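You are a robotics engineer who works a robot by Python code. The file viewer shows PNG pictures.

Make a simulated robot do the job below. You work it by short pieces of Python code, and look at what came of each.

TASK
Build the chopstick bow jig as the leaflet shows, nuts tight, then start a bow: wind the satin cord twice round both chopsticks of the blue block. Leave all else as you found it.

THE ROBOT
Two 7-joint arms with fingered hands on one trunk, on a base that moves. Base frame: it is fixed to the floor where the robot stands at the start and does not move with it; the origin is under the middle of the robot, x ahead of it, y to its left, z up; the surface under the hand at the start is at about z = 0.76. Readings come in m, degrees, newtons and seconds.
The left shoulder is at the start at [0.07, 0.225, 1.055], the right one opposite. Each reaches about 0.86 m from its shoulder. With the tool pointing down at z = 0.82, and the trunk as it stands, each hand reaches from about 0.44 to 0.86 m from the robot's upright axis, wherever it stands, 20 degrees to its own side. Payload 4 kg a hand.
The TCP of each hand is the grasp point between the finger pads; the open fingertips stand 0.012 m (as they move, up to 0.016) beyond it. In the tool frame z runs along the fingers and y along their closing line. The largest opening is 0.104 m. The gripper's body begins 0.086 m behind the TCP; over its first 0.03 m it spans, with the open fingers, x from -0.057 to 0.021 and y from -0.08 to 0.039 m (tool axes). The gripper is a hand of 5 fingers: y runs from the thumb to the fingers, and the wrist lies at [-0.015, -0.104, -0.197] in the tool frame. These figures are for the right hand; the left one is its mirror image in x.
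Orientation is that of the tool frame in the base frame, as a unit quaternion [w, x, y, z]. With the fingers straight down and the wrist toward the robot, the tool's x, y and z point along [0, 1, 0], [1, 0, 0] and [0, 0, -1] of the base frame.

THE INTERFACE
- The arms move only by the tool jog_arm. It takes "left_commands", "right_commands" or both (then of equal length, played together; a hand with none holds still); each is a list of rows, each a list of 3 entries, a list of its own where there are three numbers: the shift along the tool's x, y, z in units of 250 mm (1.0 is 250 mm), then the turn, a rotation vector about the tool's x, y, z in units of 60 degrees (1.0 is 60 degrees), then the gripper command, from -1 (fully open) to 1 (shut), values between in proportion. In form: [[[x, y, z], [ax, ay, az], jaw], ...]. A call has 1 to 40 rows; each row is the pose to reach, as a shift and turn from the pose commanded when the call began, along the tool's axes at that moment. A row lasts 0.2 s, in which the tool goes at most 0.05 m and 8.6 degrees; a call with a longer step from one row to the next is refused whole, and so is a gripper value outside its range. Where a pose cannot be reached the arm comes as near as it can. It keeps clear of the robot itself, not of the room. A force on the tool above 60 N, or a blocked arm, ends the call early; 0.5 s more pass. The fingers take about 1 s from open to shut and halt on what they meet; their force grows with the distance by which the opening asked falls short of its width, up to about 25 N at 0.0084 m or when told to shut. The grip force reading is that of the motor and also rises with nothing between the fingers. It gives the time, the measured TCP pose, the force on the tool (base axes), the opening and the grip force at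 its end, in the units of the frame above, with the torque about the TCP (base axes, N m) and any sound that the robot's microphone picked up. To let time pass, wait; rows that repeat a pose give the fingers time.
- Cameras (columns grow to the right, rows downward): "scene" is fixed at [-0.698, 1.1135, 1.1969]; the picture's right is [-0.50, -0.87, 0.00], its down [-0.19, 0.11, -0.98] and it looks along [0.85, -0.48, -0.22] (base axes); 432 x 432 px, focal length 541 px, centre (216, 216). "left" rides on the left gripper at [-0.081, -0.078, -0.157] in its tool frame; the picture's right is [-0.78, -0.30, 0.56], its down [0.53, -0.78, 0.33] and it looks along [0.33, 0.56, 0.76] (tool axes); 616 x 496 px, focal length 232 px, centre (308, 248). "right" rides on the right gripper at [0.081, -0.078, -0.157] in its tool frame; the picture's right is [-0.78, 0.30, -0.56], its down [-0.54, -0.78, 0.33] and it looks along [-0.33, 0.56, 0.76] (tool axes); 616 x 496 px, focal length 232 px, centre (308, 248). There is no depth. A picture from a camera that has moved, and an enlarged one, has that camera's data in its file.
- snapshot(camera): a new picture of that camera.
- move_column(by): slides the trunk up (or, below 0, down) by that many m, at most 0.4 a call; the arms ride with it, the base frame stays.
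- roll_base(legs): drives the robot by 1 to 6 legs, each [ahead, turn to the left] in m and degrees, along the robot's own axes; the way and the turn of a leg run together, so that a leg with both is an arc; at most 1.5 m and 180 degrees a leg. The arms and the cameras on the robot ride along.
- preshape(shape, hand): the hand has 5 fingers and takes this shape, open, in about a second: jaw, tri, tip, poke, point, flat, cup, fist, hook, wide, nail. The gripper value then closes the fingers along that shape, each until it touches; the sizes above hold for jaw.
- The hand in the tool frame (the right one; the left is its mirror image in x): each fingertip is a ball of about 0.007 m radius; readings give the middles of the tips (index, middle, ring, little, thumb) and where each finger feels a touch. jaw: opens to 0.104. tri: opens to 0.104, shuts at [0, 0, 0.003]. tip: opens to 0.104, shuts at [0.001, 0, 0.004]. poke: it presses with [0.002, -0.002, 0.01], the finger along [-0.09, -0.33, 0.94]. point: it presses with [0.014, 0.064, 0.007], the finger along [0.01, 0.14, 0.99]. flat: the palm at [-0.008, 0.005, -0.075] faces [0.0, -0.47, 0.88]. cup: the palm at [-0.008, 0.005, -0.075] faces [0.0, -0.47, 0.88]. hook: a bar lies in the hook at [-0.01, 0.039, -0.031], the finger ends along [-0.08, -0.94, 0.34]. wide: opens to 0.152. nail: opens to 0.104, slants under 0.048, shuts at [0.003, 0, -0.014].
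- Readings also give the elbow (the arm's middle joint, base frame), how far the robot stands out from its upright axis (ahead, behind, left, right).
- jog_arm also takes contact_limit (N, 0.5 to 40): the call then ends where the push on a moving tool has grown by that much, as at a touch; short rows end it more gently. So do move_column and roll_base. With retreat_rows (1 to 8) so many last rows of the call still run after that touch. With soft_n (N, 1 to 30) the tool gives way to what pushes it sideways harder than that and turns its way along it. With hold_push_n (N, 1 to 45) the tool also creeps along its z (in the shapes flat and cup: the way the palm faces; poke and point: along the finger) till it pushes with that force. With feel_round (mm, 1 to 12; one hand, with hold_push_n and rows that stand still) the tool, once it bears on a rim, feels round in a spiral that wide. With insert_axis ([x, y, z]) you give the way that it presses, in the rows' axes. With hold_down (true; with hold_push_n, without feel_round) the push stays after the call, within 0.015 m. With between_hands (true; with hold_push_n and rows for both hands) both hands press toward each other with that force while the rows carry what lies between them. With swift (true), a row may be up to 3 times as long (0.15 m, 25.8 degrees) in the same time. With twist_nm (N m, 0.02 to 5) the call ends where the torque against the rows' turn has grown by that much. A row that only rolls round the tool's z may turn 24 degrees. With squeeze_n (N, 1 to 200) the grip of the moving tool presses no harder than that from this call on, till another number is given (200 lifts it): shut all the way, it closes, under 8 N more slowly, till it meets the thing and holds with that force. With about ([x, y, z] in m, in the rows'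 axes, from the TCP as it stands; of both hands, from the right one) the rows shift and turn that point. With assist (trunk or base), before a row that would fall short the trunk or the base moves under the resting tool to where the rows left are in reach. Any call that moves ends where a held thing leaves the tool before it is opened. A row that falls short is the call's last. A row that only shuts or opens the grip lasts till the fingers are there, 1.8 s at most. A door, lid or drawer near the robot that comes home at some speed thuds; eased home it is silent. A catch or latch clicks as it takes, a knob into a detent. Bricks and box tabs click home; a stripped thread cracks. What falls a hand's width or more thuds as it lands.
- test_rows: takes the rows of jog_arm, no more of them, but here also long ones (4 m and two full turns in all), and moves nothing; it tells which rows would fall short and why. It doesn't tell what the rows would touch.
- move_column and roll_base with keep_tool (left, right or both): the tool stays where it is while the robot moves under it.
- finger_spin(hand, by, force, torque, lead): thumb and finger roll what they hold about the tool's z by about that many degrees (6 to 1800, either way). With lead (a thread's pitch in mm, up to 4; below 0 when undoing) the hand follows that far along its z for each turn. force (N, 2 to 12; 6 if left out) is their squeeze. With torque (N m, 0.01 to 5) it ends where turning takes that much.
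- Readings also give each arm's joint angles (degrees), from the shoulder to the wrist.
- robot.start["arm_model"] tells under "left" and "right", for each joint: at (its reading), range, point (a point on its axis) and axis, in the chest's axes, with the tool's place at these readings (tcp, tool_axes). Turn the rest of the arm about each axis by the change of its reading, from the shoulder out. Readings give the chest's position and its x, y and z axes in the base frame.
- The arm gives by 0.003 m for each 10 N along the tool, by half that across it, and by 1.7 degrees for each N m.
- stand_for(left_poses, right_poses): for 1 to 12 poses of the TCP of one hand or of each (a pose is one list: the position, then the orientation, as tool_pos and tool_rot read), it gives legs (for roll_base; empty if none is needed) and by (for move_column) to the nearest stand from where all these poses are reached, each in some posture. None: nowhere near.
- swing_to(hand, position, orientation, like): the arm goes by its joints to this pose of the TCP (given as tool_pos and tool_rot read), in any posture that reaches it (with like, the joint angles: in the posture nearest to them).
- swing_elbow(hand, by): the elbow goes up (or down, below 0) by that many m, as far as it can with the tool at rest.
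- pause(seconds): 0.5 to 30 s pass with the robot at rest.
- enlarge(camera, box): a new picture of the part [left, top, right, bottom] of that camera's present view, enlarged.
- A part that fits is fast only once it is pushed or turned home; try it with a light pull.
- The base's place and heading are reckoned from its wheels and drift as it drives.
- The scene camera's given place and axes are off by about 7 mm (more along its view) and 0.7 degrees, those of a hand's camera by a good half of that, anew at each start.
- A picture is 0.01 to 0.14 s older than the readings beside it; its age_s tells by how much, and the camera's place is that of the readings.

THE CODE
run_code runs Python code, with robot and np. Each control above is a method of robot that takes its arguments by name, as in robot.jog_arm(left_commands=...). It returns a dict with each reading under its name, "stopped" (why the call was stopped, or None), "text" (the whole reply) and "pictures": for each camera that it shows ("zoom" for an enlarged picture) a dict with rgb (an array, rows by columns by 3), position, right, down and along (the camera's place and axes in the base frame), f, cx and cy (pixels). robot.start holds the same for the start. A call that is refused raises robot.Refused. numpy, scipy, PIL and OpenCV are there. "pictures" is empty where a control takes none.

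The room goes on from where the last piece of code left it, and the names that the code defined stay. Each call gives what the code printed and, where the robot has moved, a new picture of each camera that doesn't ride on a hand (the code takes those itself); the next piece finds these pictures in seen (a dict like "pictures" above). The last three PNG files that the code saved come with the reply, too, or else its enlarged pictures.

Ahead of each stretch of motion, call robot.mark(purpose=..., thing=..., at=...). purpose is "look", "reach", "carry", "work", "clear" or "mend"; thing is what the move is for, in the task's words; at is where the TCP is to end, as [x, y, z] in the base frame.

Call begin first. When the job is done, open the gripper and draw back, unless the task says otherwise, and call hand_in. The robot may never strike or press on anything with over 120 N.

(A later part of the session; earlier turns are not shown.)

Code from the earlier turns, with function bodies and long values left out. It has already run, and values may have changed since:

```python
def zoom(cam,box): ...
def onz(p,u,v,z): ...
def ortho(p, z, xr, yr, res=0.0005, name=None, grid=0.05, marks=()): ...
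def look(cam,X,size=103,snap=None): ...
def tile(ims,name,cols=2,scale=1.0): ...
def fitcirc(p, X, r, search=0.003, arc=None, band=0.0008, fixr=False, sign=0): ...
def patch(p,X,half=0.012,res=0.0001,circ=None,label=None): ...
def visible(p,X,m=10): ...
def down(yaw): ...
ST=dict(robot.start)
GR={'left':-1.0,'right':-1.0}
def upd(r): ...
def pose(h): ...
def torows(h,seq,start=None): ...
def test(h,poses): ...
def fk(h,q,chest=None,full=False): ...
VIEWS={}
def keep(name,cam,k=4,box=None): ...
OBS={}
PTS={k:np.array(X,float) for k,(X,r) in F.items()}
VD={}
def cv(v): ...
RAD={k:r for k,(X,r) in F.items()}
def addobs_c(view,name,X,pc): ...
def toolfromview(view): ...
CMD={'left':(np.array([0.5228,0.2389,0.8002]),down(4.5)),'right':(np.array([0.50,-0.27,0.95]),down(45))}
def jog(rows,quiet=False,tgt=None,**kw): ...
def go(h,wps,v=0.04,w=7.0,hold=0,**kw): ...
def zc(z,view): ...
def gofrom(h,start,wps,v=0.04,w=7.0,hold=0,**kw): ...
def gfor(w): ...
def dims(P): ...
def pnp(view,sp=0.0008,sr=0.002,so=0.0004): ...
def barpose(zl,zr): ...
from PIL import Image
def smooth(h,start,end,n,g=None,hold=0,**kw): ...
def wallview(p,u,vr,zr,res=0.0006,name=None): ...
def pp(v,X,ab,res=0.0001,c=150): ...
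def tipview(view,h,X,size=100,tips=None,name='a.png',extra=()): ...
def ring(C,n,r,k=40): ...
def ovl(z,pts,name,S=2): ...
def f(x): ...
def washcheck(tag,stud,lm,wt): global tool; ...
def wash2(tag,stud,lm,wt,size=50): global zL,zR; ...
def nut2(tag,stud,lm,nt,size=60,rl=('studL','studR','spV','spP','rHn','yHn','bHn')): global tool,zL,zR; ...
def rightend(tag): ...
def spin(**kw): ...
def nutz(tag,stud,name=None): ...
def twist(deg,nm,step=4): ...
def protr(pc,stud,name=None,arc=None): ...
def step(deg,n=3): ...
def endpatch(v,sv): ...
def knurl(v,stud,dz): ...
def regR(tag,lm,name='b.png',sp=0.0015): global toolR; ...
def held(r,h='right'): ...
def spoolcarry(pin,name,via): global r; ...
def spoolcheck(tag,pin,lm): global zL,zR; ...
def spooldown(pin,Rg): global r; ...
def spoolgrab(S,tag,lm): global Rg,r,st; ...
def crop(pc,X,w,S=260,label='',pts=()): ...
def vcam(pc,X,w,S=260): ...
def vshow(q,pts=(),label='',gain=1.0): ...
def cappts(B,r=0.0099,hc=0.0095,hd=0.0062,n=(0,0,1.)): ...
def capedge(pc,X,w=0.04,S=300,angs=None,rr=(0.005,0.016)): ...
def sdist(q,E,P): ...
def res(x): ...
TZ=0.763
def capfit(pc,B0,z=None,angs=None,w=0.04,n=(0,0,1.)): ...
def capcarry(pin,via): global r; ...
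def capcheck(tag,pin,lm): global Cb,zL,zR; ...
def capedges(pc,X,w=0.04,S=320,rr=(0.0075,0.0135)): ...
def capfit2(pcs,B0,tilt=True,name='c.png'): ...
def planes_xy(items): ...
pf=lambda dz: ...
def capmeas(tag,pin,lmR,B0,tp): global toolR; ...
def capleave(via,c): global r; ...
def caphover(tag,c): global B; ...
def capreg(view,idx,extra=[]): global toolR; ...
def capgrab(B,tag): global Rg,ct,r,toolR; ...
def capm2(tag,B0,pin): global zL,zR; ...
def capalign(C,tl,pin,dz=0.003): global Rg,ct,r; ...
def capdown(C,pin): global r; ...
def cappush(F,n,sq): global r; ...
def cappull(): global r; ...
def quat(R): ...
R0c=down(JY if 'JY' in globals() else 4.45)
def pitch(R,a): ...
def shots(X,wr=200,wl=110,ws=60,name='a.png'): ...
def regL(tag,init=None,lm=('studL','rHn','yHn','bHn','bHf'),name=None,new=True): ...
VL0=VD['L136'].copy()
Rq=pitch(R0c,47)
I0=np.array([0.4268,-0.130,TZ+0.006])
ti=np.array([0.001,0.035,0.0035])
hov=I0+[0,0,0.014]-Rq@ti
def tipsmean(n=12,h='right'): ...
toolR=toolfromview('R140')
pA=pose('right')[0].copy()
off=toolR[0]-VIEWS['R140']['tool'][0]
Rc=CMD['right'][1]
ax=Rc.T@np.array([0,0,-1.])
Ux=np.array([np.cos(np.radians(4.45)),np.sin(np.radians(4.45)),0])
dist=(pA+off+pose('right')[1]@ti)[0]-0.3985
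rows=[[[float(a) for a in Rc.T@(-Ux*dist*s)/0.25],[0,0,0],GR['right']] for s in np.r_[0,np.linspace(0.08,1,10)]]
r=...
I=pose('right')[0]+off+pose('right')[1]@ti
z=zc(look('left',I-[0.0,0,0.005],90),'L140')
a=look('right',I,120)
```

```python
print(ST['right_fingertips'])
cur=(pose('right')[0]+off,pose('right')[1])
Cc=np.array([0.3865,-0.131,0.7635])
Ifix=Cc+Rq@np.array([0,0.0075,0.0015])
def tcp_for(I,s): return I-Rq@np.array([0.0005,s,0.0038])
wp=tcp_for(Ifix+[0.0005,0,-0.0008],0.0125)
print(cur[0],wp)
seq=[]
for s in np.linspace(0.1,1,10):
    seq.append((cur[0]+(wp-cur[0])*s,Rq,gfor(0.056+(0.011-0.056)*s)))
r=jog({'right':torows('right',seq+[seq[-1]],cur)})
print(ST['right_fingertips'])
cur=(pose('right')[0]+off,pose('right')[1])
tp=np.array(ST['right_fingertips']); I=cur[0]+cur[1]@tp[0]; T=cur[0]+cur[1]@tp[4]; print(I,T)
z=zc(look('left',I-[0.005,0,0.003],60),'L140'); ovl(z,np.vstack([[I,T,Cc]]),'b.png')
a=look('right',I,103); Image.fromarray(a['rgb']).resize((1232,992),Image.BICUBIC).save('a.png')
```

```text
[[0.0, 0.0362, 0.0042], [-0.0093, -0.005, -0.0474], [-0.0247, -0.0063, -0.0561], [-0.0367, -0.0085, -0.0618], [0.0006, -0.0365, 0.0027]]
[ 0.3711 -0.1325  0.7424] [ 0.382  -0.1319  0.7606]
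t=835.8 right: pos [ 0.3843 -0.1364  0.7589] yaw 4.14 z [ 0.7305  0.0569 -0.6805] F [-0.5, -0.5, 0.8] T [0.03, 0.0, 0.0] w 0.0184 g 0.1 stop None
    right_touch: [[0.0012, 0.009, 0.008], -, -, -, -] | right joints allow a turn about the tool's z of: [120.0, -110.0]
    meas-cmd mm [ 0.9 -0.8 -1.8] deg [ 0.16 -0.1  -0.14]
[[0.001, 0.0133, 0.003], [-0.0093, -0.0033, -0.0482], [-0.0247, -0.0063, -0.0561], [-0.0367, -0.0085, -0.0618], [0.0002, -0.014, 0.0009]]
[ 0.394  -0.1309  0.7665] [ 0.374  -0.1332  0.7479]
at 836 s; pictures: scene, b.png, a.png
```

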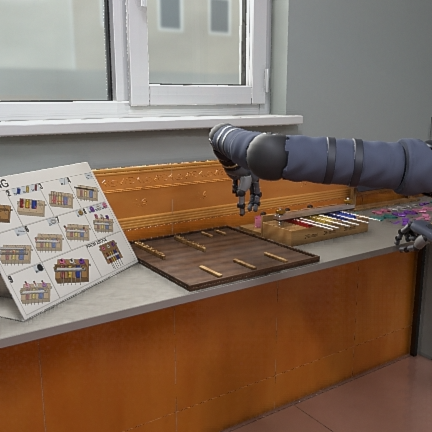

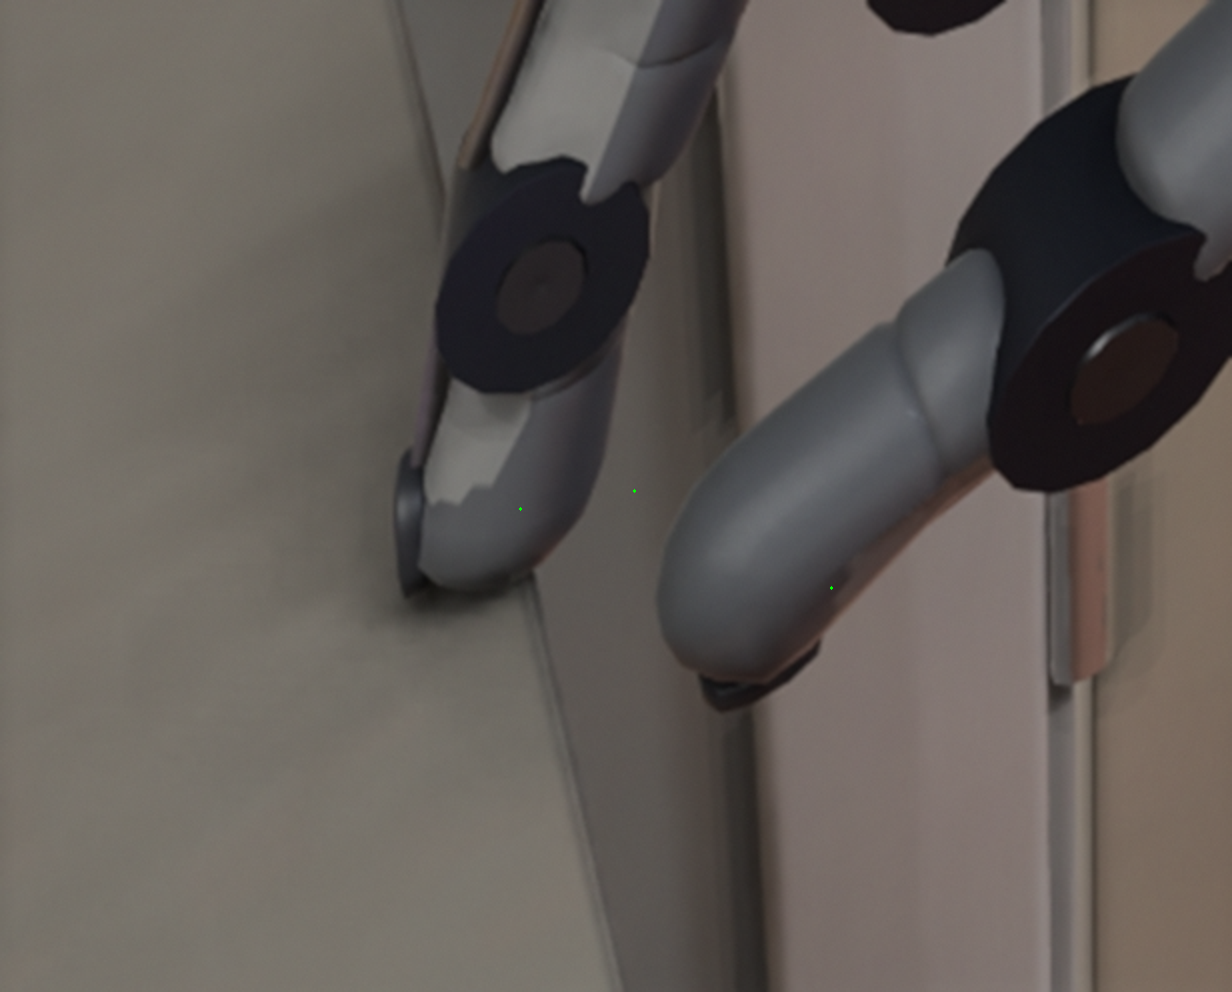

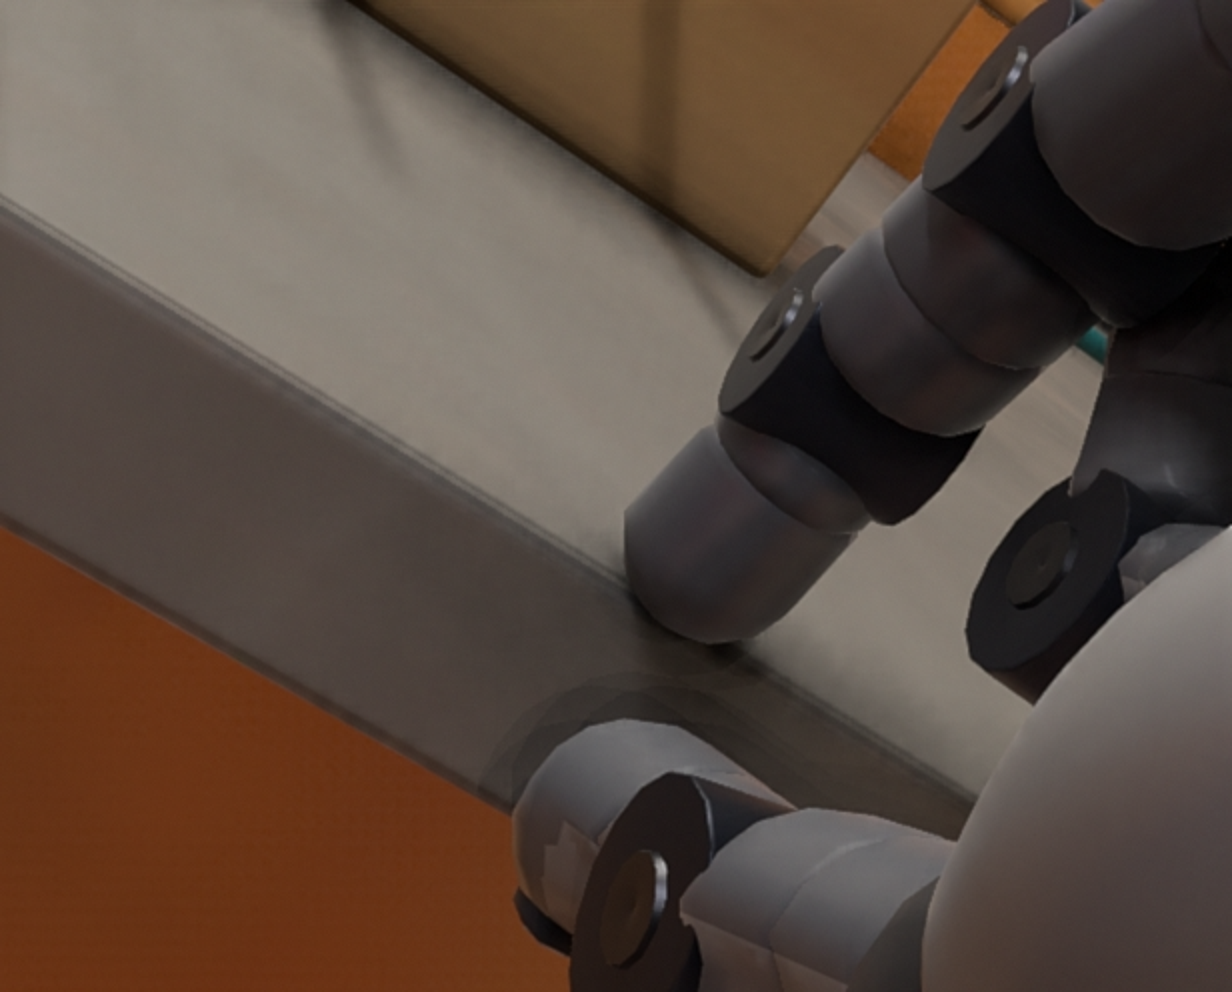

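```python
print(r['text'][-400:])
keep('R141','right'); VD['R141']=VD['R139'].copy(); regL('141')
Image.fromarray(VIEWS['R141']['rgb']).resize((1232,992)).save('a.png'); Image.fromarray(VIEWS['L141']['rgb']).resize((1232,992)).save('b.png')
z=robot.enlarge(camera='scene',box=[216,200,432,416])['pictures']['zoom']; Image.fromarray(z['rgb']).resize((864,864),Image.BICUBIC).save('c.png')
```

```text
0.3, -93.6, 128.9, -46.7, -79.5, 99.6]
right_elbow: [0.1304, -0.4676, 0.8863]
right joints allow a turn about the tool's z of: [120.0, -110.0]
trunk travel left (down, up): [-0.554, 0.386]
robot x, y, heading: [-0.0906, -0.0011, -0.1]
stands out: [0.655, 0.27, 0.567, 0.531]
chest position: [-0.087, 0.0004, 1.0593]
chest axes: [[1.0, -0.0008, -0.0002], [0.0008, 1.0, -0.0001], [0.0002, 0.0001, 1.0]]
L141 vd [-1.61  2.56 -0.68 -1.61 -0.83  0.11] res {'studL': 0.5, 'rHn': 1.0, 'yHn': 0.4, 'bHn': 0.5, 'bHf': 0.5}
at 836 s; pictures: a.png, b.png, c.png
```

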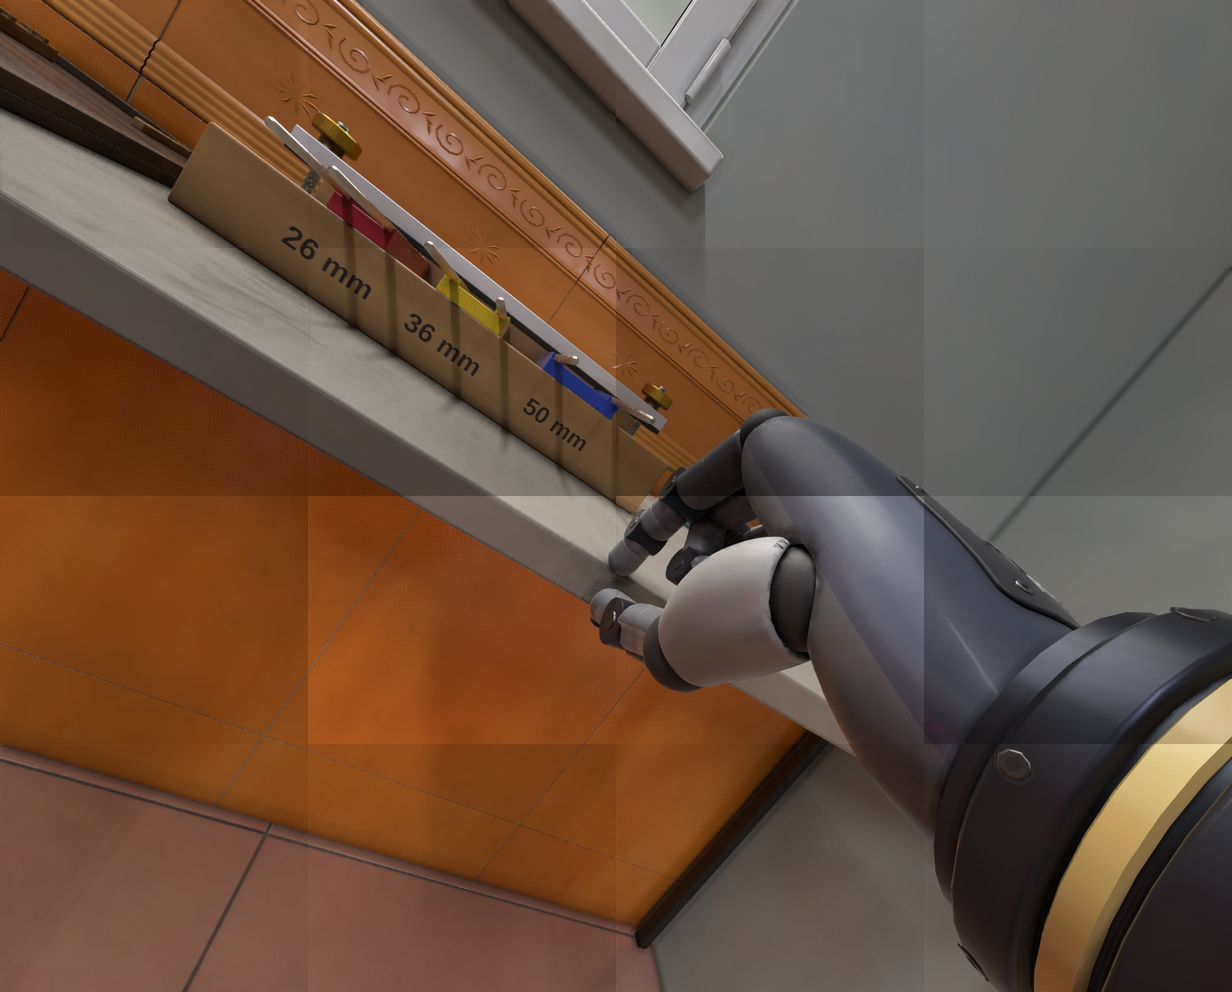

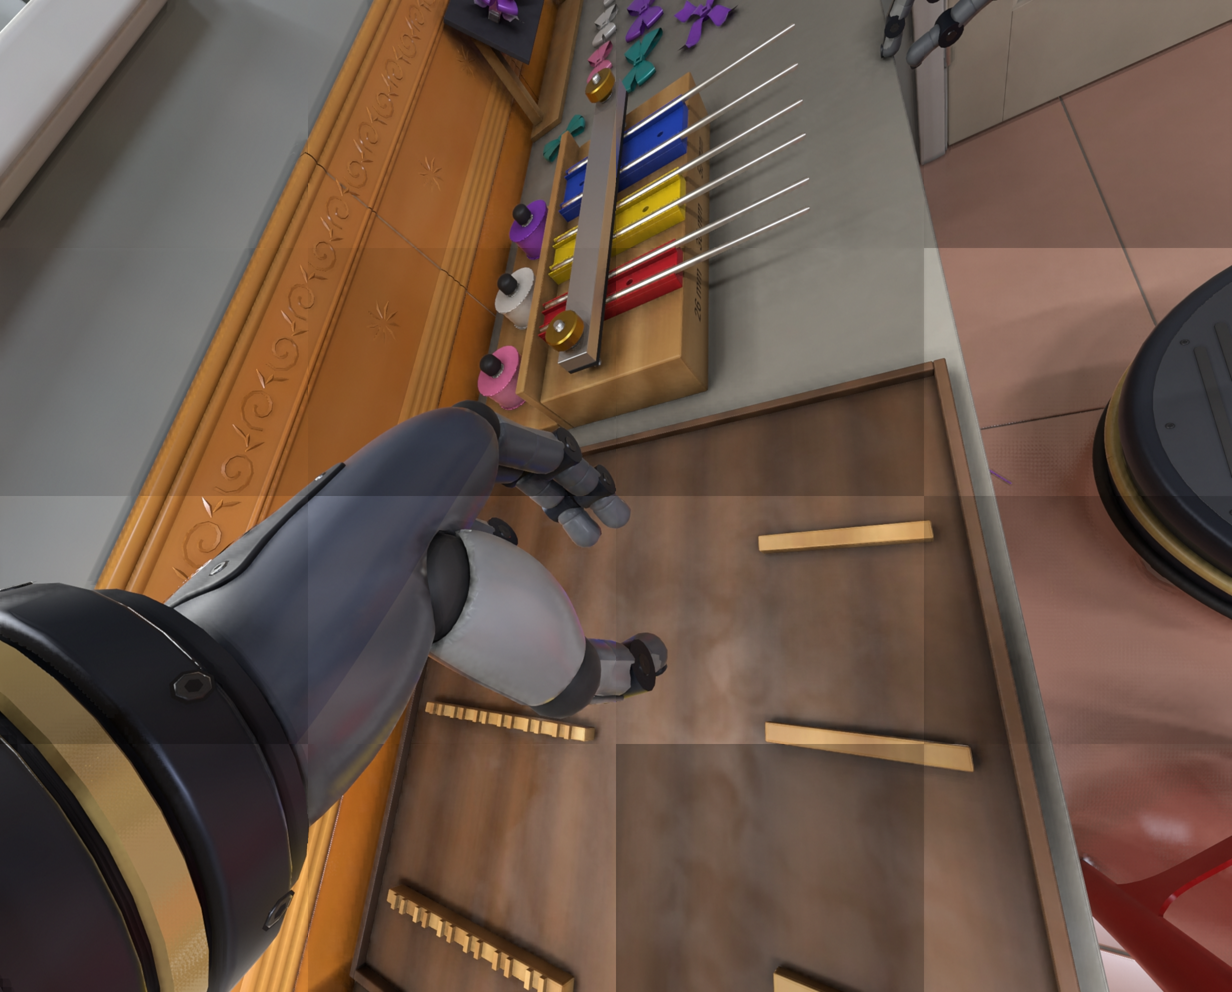

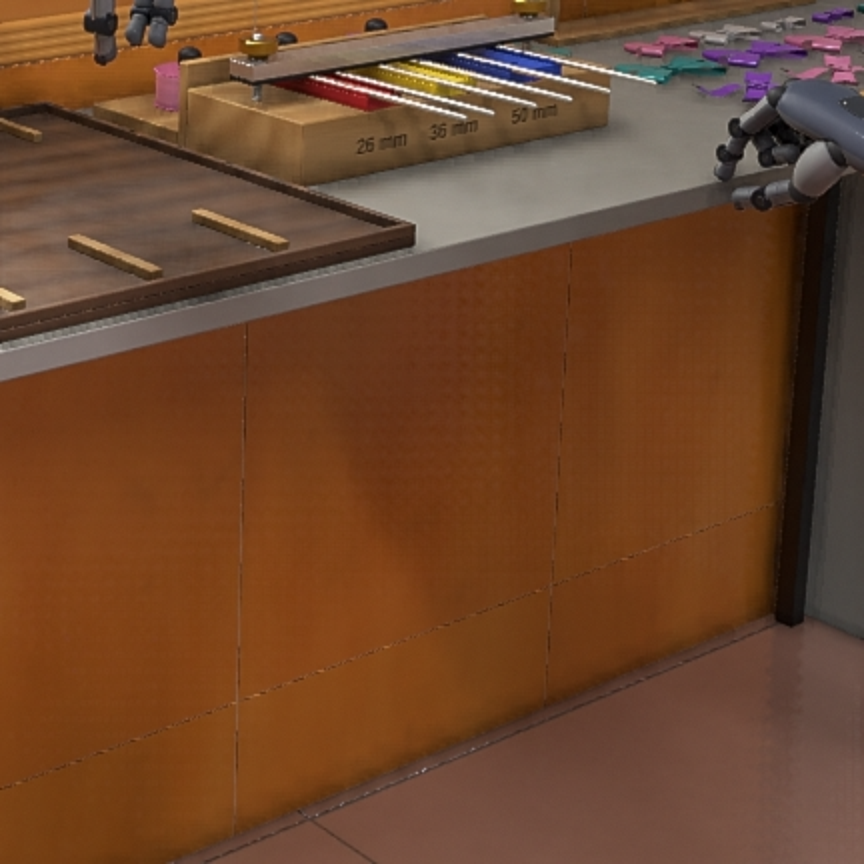

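```python
import time; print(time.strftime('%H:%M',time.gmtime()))
pc=cv('L141'); k=pc['rgb'].shape[1]/1232
for uv in [(1010,484),(990,470),(1087,862),(1095,480)]:
    print(uv,onz(pc,uv[0]*k,uv[1]*k,0.001))
z=zc(zoom('left',[440,170,560,267]),'L141'); Image.fromarray(z['rgb']).resize((1232,992),Image.BICUBIC).save('a.png')
cand=[]
for v in VIEWS:
    try: p_=cv(v)
    except: continue
    if visible(p_,np.array([0.1,0.55,0.4]),10) and visible(p_,np.array([0.2,0.4,0.0]),10): cand.append(v)
print(cand)
ims=[Image.fromarray(VIEWS[v]['rgb']).resize((616,496)) for v in (cand[:2]+cand[len(cand)//2:len(cand)//2+1]+cand[-1:])]
tile(ims,'b.png',2)
```

```text
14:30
(1010, 484) [ 0.2728 -0.0355  0.001 ]
(990, 470) [ 0.2992 -0.0666  0.001 ]
(1087, 862) [0.2457 0.548  0.001 ]
(1095, 480) [ 0.1607 -0.033   0.001 ]
[]
Traceback (most recent call last):
  File "code223", line 13, in <module>
    tile(ims,'b.png',2)
    ~~~~^^^^^^^^^^^^^^^
  File "code9", line 11, in tile
    w=max(i.width for i in ims);h=max(i.height for i in ims); rows=(len(ims)+cols-1)//cols
ValueError: max() iterable argument is empty
at 836 s; pictures: a.png
```

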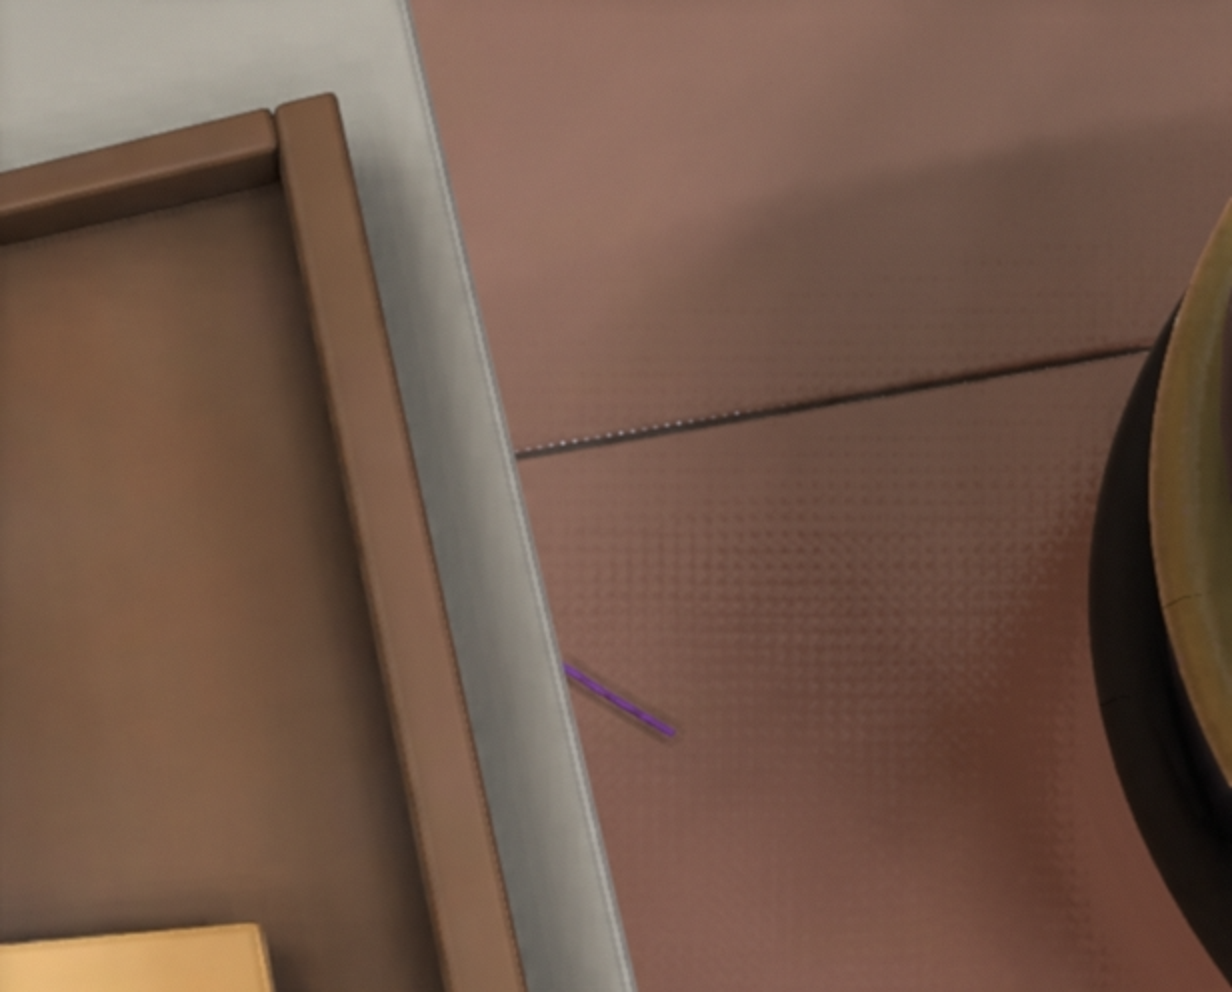

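```python
def redness(v):
    a=VIEWS[v]['rgb'][::8,::8].astype(float); m=(a[...,0]>2.2*a[...,1])&(a[...,0]>2.2*a[...,2])&(a[...,0]>50)&(abs(a[...,1]-a[...,2])<10)
    return m.mean()
sc=sorted([(round(redness(v),3),v) for v in VIEWS],reverse=True)[:24]; print(sc)
names=['L0','L1','L2','L21','L89','R0']
tile([Image.fromarray(VIEWS[v]['rgb']).resize((616,496)) for v in names],'b.png',2)
for v in names: print(v,cv(v)['position'],cv(v)['along'])
```

```text
[(np.float64(0.032), 'L11'), (np.float64(0.021), 'R117'), (np.float64(0.02), 'R121'), (np.float64(0.02), 'R120'), (np.float64(0.02), 'R119'), (np.float64(0.02), 'R118'), (np.float64(0.02), 'R106'), (np.float64(0.02), 'L0'), (np.float64(0.019), 'R116'), (np.float64(0.019), 'R105'), (np.float64(0.019), 'L71'), (np.float64(0.019), 'L41'), (np.float64(0.017), 'L70'), (np.float64(0.017), 'L42'), (np.float64(0.016), 'L30'), (np.float64(0.015), 'L51'), (np.float64(0.014), 'L29'), (np.float64(0.013), 'R110'), (np.float64(0.013), 'L27'), (np.float64(0.012), 'R101'), (np.float64(0.011), 'R98'), (np.float64(0.011), 'R131'), (np.float64(0.011), 'L81'), (np.float64(0.011), 'L6')]
L0 [0.3697 0.3334 1.1276] [ 0.5579  0.3312 -0.7609]
L1 [0.4557 0.1424 1.0299] [ 0.5309  0.3712 -0.7618]
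L2 [0.4502 0.1527 0.9584] [ 0.5345  0.3704 -0.7597]
L21 [0.3869 0.1533 0.986 ] [ 0.3854 -0.5329 -0.7534]
L89 [0.5636 0.2427 1.0209] [ 0.0838 -0.6586 -0.7478]
R0 [0.3628 0.0527 1.1308] [ 0.5502 -0.3362 -0.7643]
at 836 s; pictures: b.png
```

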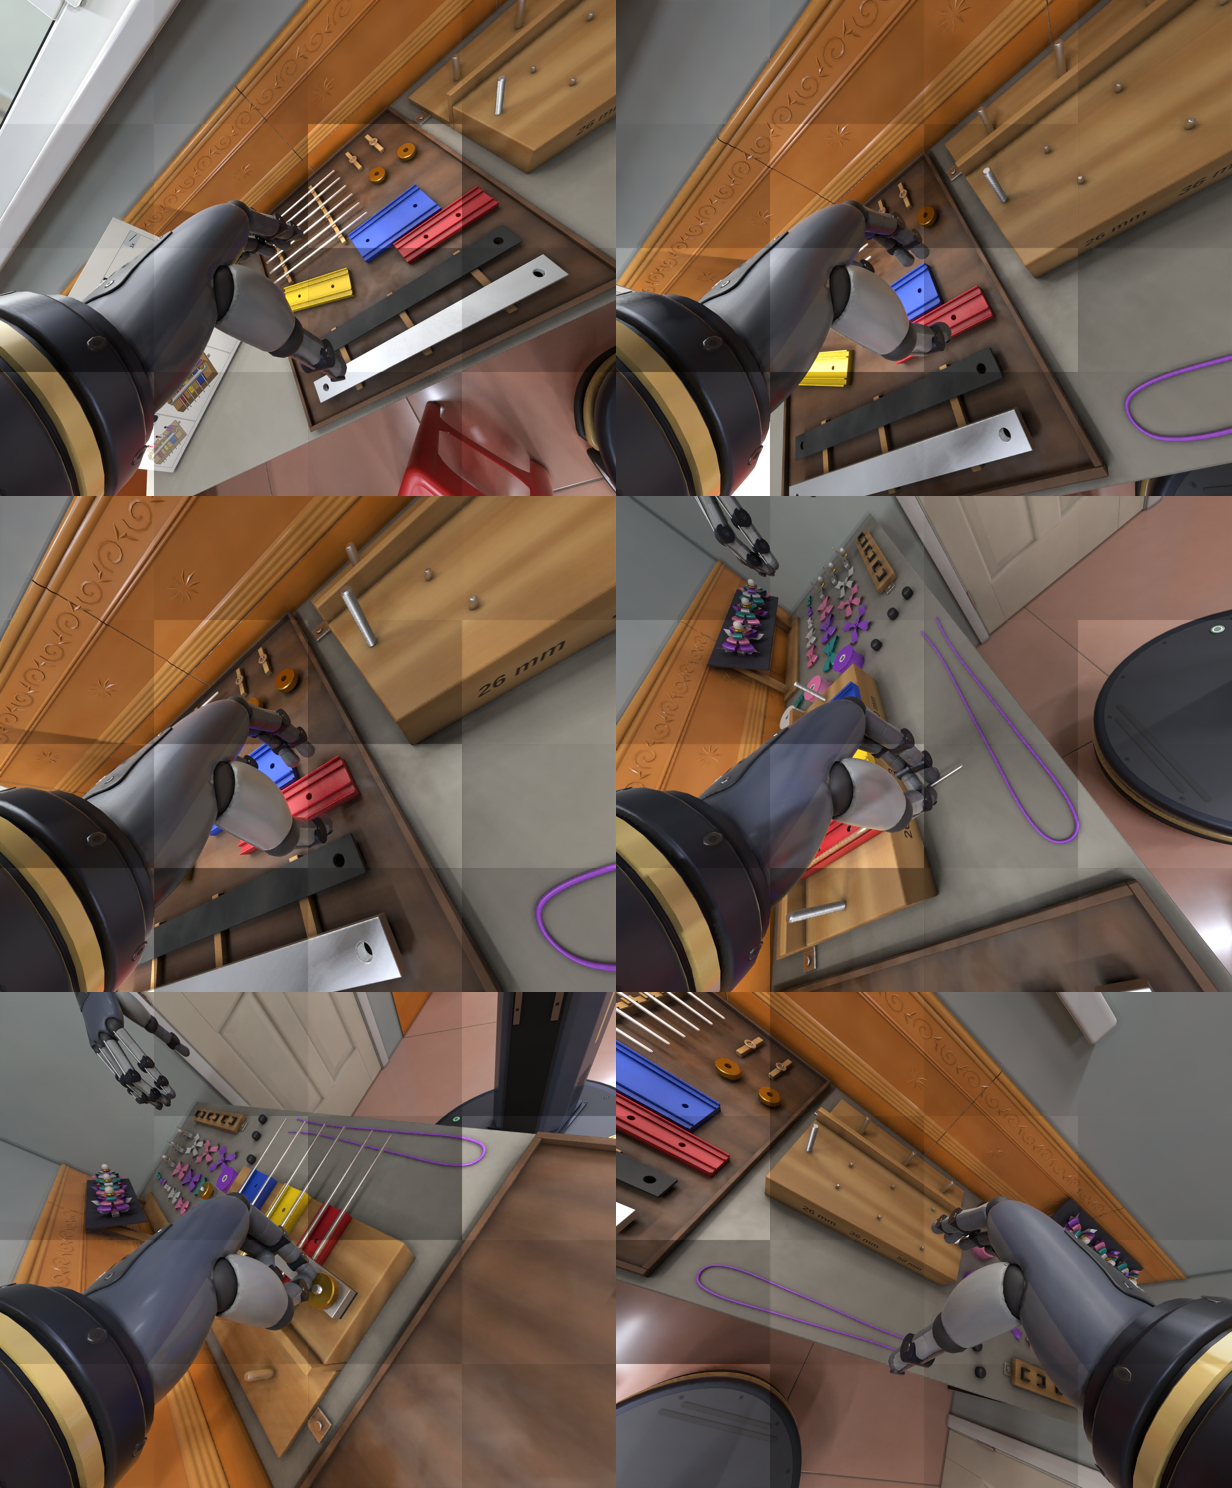

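```python
pc=cv('L0'); k=pc['rgb'].shape[1]/616
for uv in [(432,403),(543,463)]: print(uv,onz(pc,uv[0]*k,uv[1]*k,0.0))
for z_ in (0.35,0.45): print(z_,onz(pc,440*k,485*k,z_),onz(pc,402*k,492*k,z_))
robot.mark(purpose='mend',thing='satin cord',at=[0.33,-0.16,0.78])
CMD['right']=pose('right'); p=pose('right')[0]
tgt=np.array([0.335,-0.20,0.78]); Rl=pitch(R0c,8)
rr=test('right',[(p+[-0.012,0,0.006],Rq),(tgt,Rl)])
if 'every row' in rr['text']:
    r=go('right',[(p+[-0.014,0,0.008],None,None,0.008),(tgt,Rl,gfor(0.02),0.03)])
    keep('R142','right'); VD['R142']=VD['R139'].copy()
    Image.fromarray(VIEWS['R142']['rgb']).resize((1232,992)).save('a.png')
```

```text
(432, 403) [0.2658 0.5715 0.    ]
(543, 463) [0.0527 0.3582 0.    ]
0.35 [0.1493 0.5701 0.35  ] [0.1503 0.6677 0.35  ]
0.45 [0.1776 0.5396 0.45  ] [0.1785 0.6247 0.45  ]
every row is in reach
right fingertips at the last pose, as now bent (base frame): [[0.347, -0.198, 0.78], [0.327, -0.209, 0.829], [0.323, -0.225, 0.837], [0.322, -0.236, 0.843], [0.325, -0.199, 0.778]]
t=838.6 right: pos [ 0.336  -0.1997  0.7808] yaw 4.55 z [ 0.1393  0.0098 -0.9902] F [-0.1, -0.4, 0.0] T [-0.01, -0.03, 0.05] w 0.0196 g 0.0 stop None
    right joints allow a turn about the tool's z of: [80.0, -250.0]
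    meas-cmd mm [1.  0.3 0.8] deg [-0.07 -0.04  0.09]
at 839 s; pictures: scene, a.png
```

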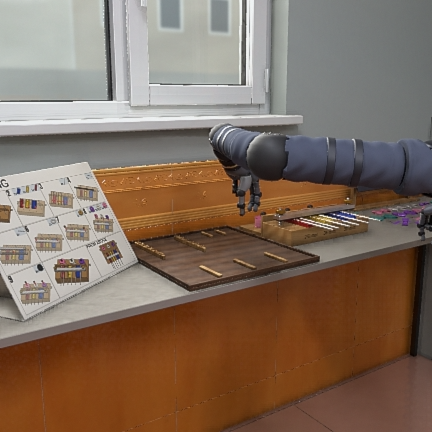

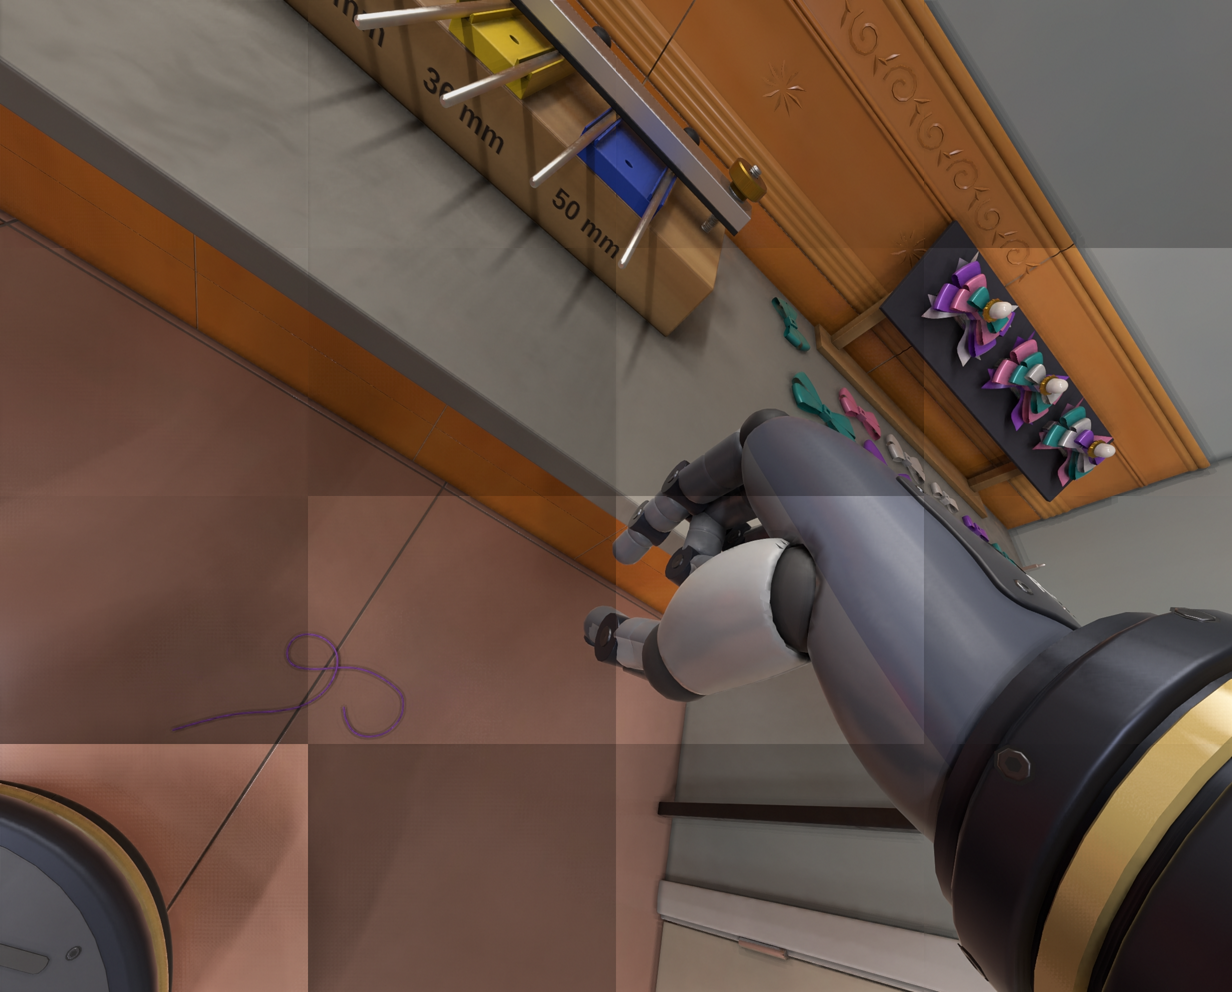

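```python
pc=cv('R142'); k=pc['rgb'].shape[1]/1232
Xc=onz(pc,335*k,667*k,0.002); print('cross',Xc,'ends',onz(pc,173*k,731*k,0.001),onz(pc,344*k,708*k,0.001))
z=zc(look('right',onz(pc,300*k,690*k,0.002),140),'R142')
ortho(z,0.001,(0.22,0.58),(-0.40,0.0),0.0004,'a.png',grid=0.05)
print('leg',onz(pc,660*k,807*k,0))
for th,yw in [(0,0),(0,45),(0,-45),(0,90)]:
    s=robot.stand_for(right_poses=[[float(Xc[0]),float(Xc[1]),0.005]+quat(down(yw)),[float(Xc[0]),float(Xc[1]),0.15]+quat(down(yw))]); print(yw,s['text'].replace('\n',' '))
print(ST['left_elbow'],ST['left_joint angles'],ST['right_elbow'],ST['right_joint angles'])
```

```text
cross [ 0.4273 -0.1539  0.002 ] ends [ 0.2705 -0.0325  0.001 ] [ 0.3818 -0.2038  0.001 ]
leg [ 0.4792 -0.8839  0.    ]
0 legs: [] by: -0.5
45 legs: [] by: -0.5
-45 legs: [[0.075, 0.0]] by: -0.5
90 legs: [[0.15, 0.0]] by: -0.5
[0.1585, 0.5012, 1.083] [98.1, 60.5, -95.5, 77.9, 120.0, -65.9, -47.6] [0.1131, -0.5202, 0.9826] [58.6, 66.2, -81.0, 142.3, 22.9, -75.2, 78.0]
at 839 s; pictures: scene, a.png
```

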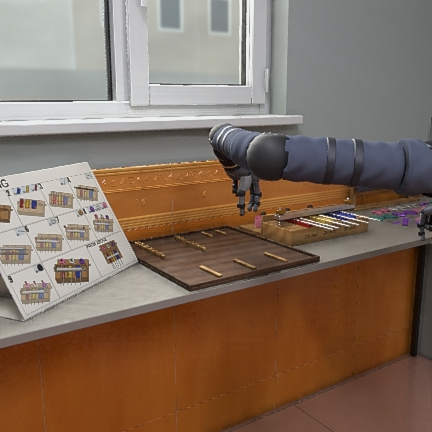

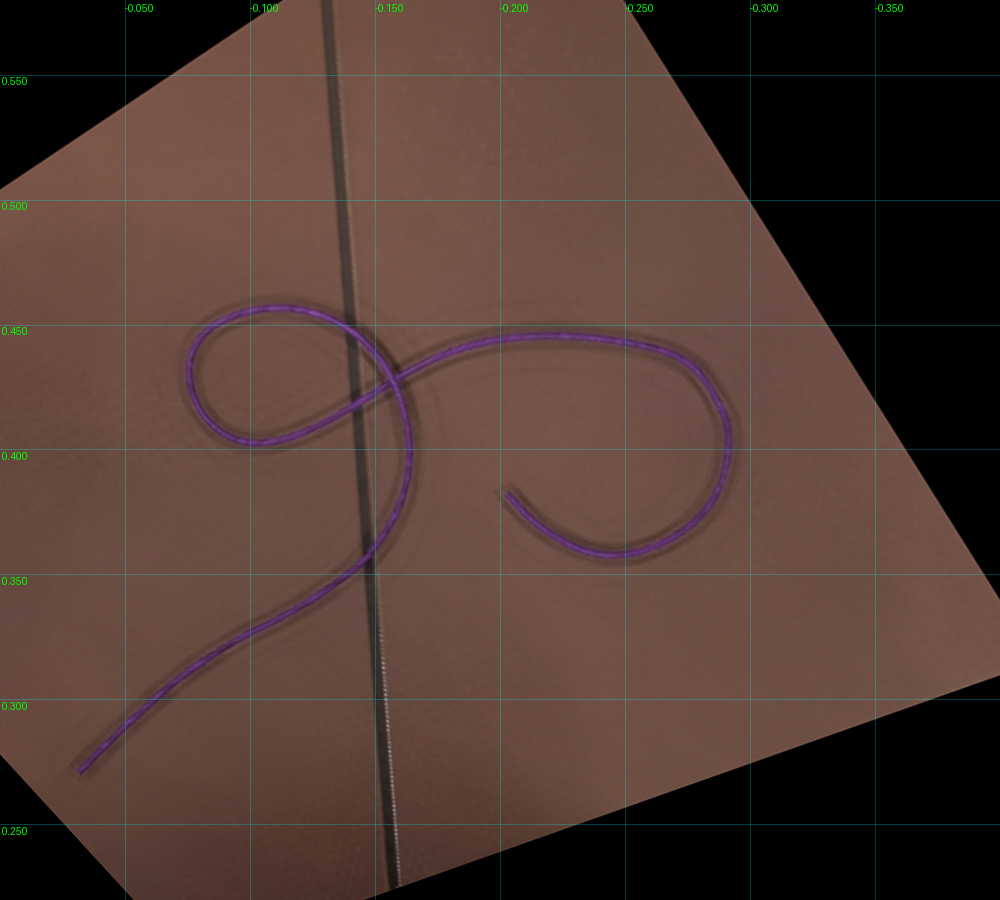

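```python
CMD['left']=pose('left'); RL=down(-60)
tl=np.array([0.27,0.17,0.91])
rr=test('left',[(np.array([0.38,0.25,0.91]),RL),(tl,RL)])
if 'every row' in rr['text']:
    robot.mark(purpose='mend',thing='satin cord',at=[0.27,0.17,0.91])
    r=go('left',[(tl,RL,None,0.04)])
    print(ST['left_elbow'],ST['left_joint angles'],ST['stands out'])
    for h in ('left','right'):
        print(h,np.round(fk(h,ST[h+'_joint angles'],full=True)[2],3).tolist())
    p=robot.snapshot(camera='left')['pictures']['left']; Image.fromarray(p['rgb']).resize((1232,992),Image.BICUBIC).save('a.png')
```

```text
every row is in reach
left fingertips at the last pose, as now bent (base frame): [[0.278, 0.14, 0.905], [0.293, 0.149, 0.905], [0.288, 0.189, 0.965], [0.298, 0.195, 0.971], [0.254, 0.198, 0.906]]
t=841.6 left: pos [0.2713 0.1694 0.9084] yaw -60.20 z [-0.0005  0.0019 -1.    ] F [0.3, -0.2, -0.5] T [-0.02, 0.02, 0.0] w 0.0468 g 0.1 stop None
    left joints allow a turn about the tool's z of: [200.0, -10.0]
    meas-cmd mm [ 1.3 -0.6 -1.6] deg [ 0.11  0.03 -0.2 ]
[0.0821, 0.5379, 1.0868] [107.7, 75.0, -97.2, 139.7, 97.1, -56.3, 5.5] [0.463, 0.27, 0.604, 0.583]
left [[-0.02, 0.154, 1.057], [-0.02, 0.224, 1.057], [0.005, 0.32, 1.065], [0.081, 0.538, 1.086], [0.141, 0.457, 1.095], [0.231, 0.267, 1.106], [0.247, 0.238, 1.062]]
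right [[-0.02, -0.156, 1.057], [-0.02, -0.226, 1.057], [0.014, -0.316, 1.036], [0.111, -0.519, 0.981], [0.153, -0.428, 0.969], [0.206, -0.224, 0.961], [0.245, -0.221, 0.922]]
at 842 s; pictures: scene, a.png
```

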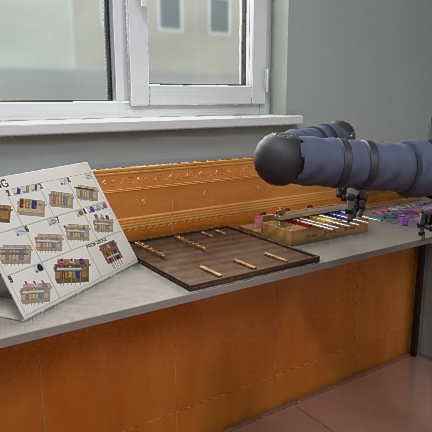

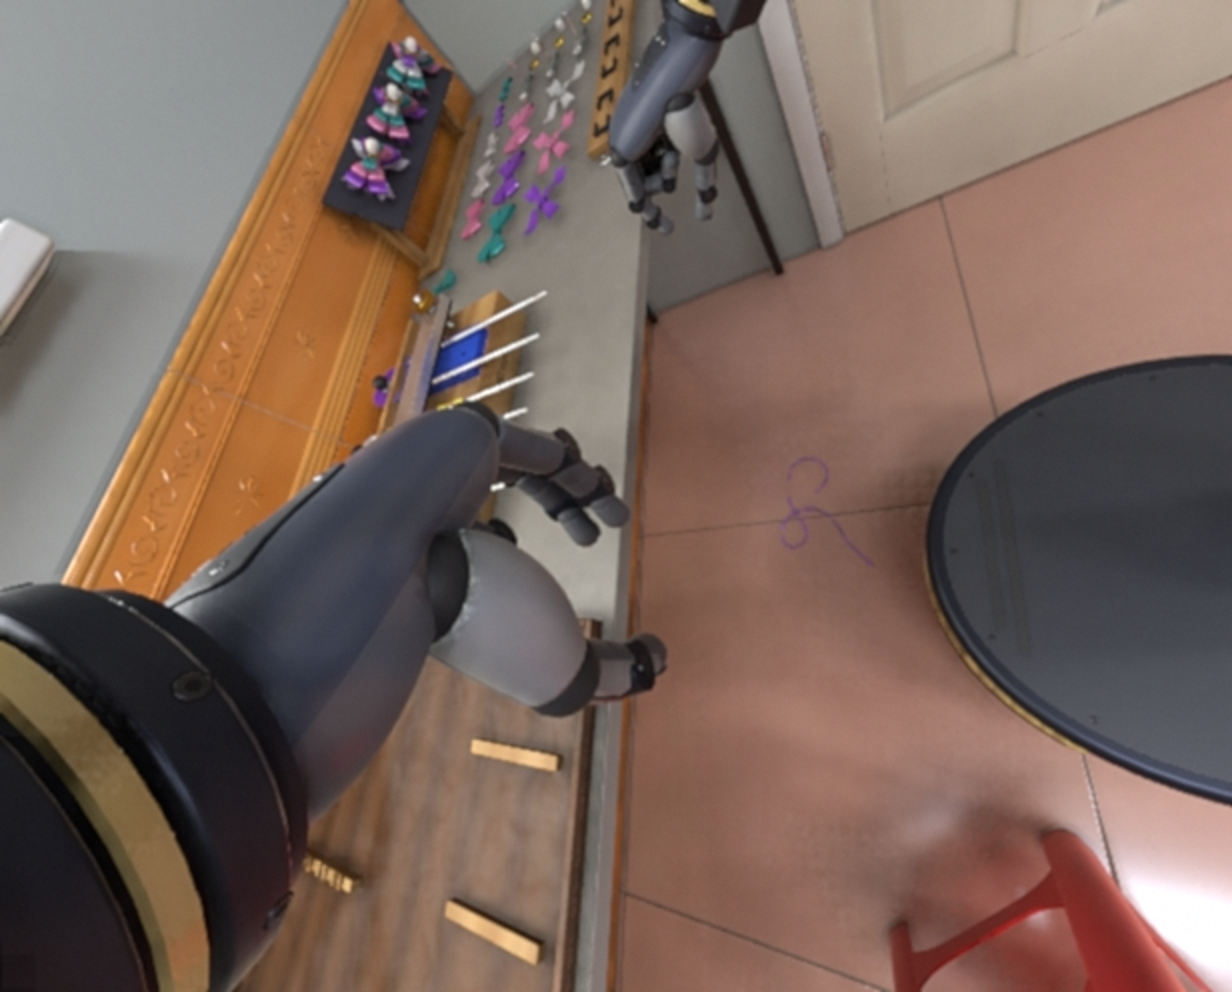

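```python
robot.mark(purpose='mend',thing='satin cord',at=[0.336,-0.2,0.38])
r=upd(robot.move_column(by=-0.4)); print(r['stopped'],ST['chest position'],ST['trunk travel left (down, up)'])
CMD['left']=pose('left'); CMD['right']=pose('right'); print(CMD['left'][0],CMD['right'][0],ST['left_elbow'],ST['right_elbow'])
keep('R143','right'); VD['R143']=VD['R139'].copy(); keep('L143','left'); VD['L143']=VL0.copy()
Image.fromarray(VIEWS['L143']['rgb']).resize((1232,992)).save('b.png')
z=zc(look('right',np.array([0.42,-0.15,0]),130),'R143'); Image.fromarray(z['rgb']).resize((1232,992),Image.BICUBIC).save('a.png')
```

```text
None [-0.0887, -0.0012, 0.6565] [-0.154, 0.786]
[0.2714 0.1688 0.5093] [ 0.3352 -0.1986  0.3816] [0.0837, 0.5372, 0.688] [0.1119, -0.5214, 0.5842]
at 847 s; pictures: scene, b.png, a.png
```

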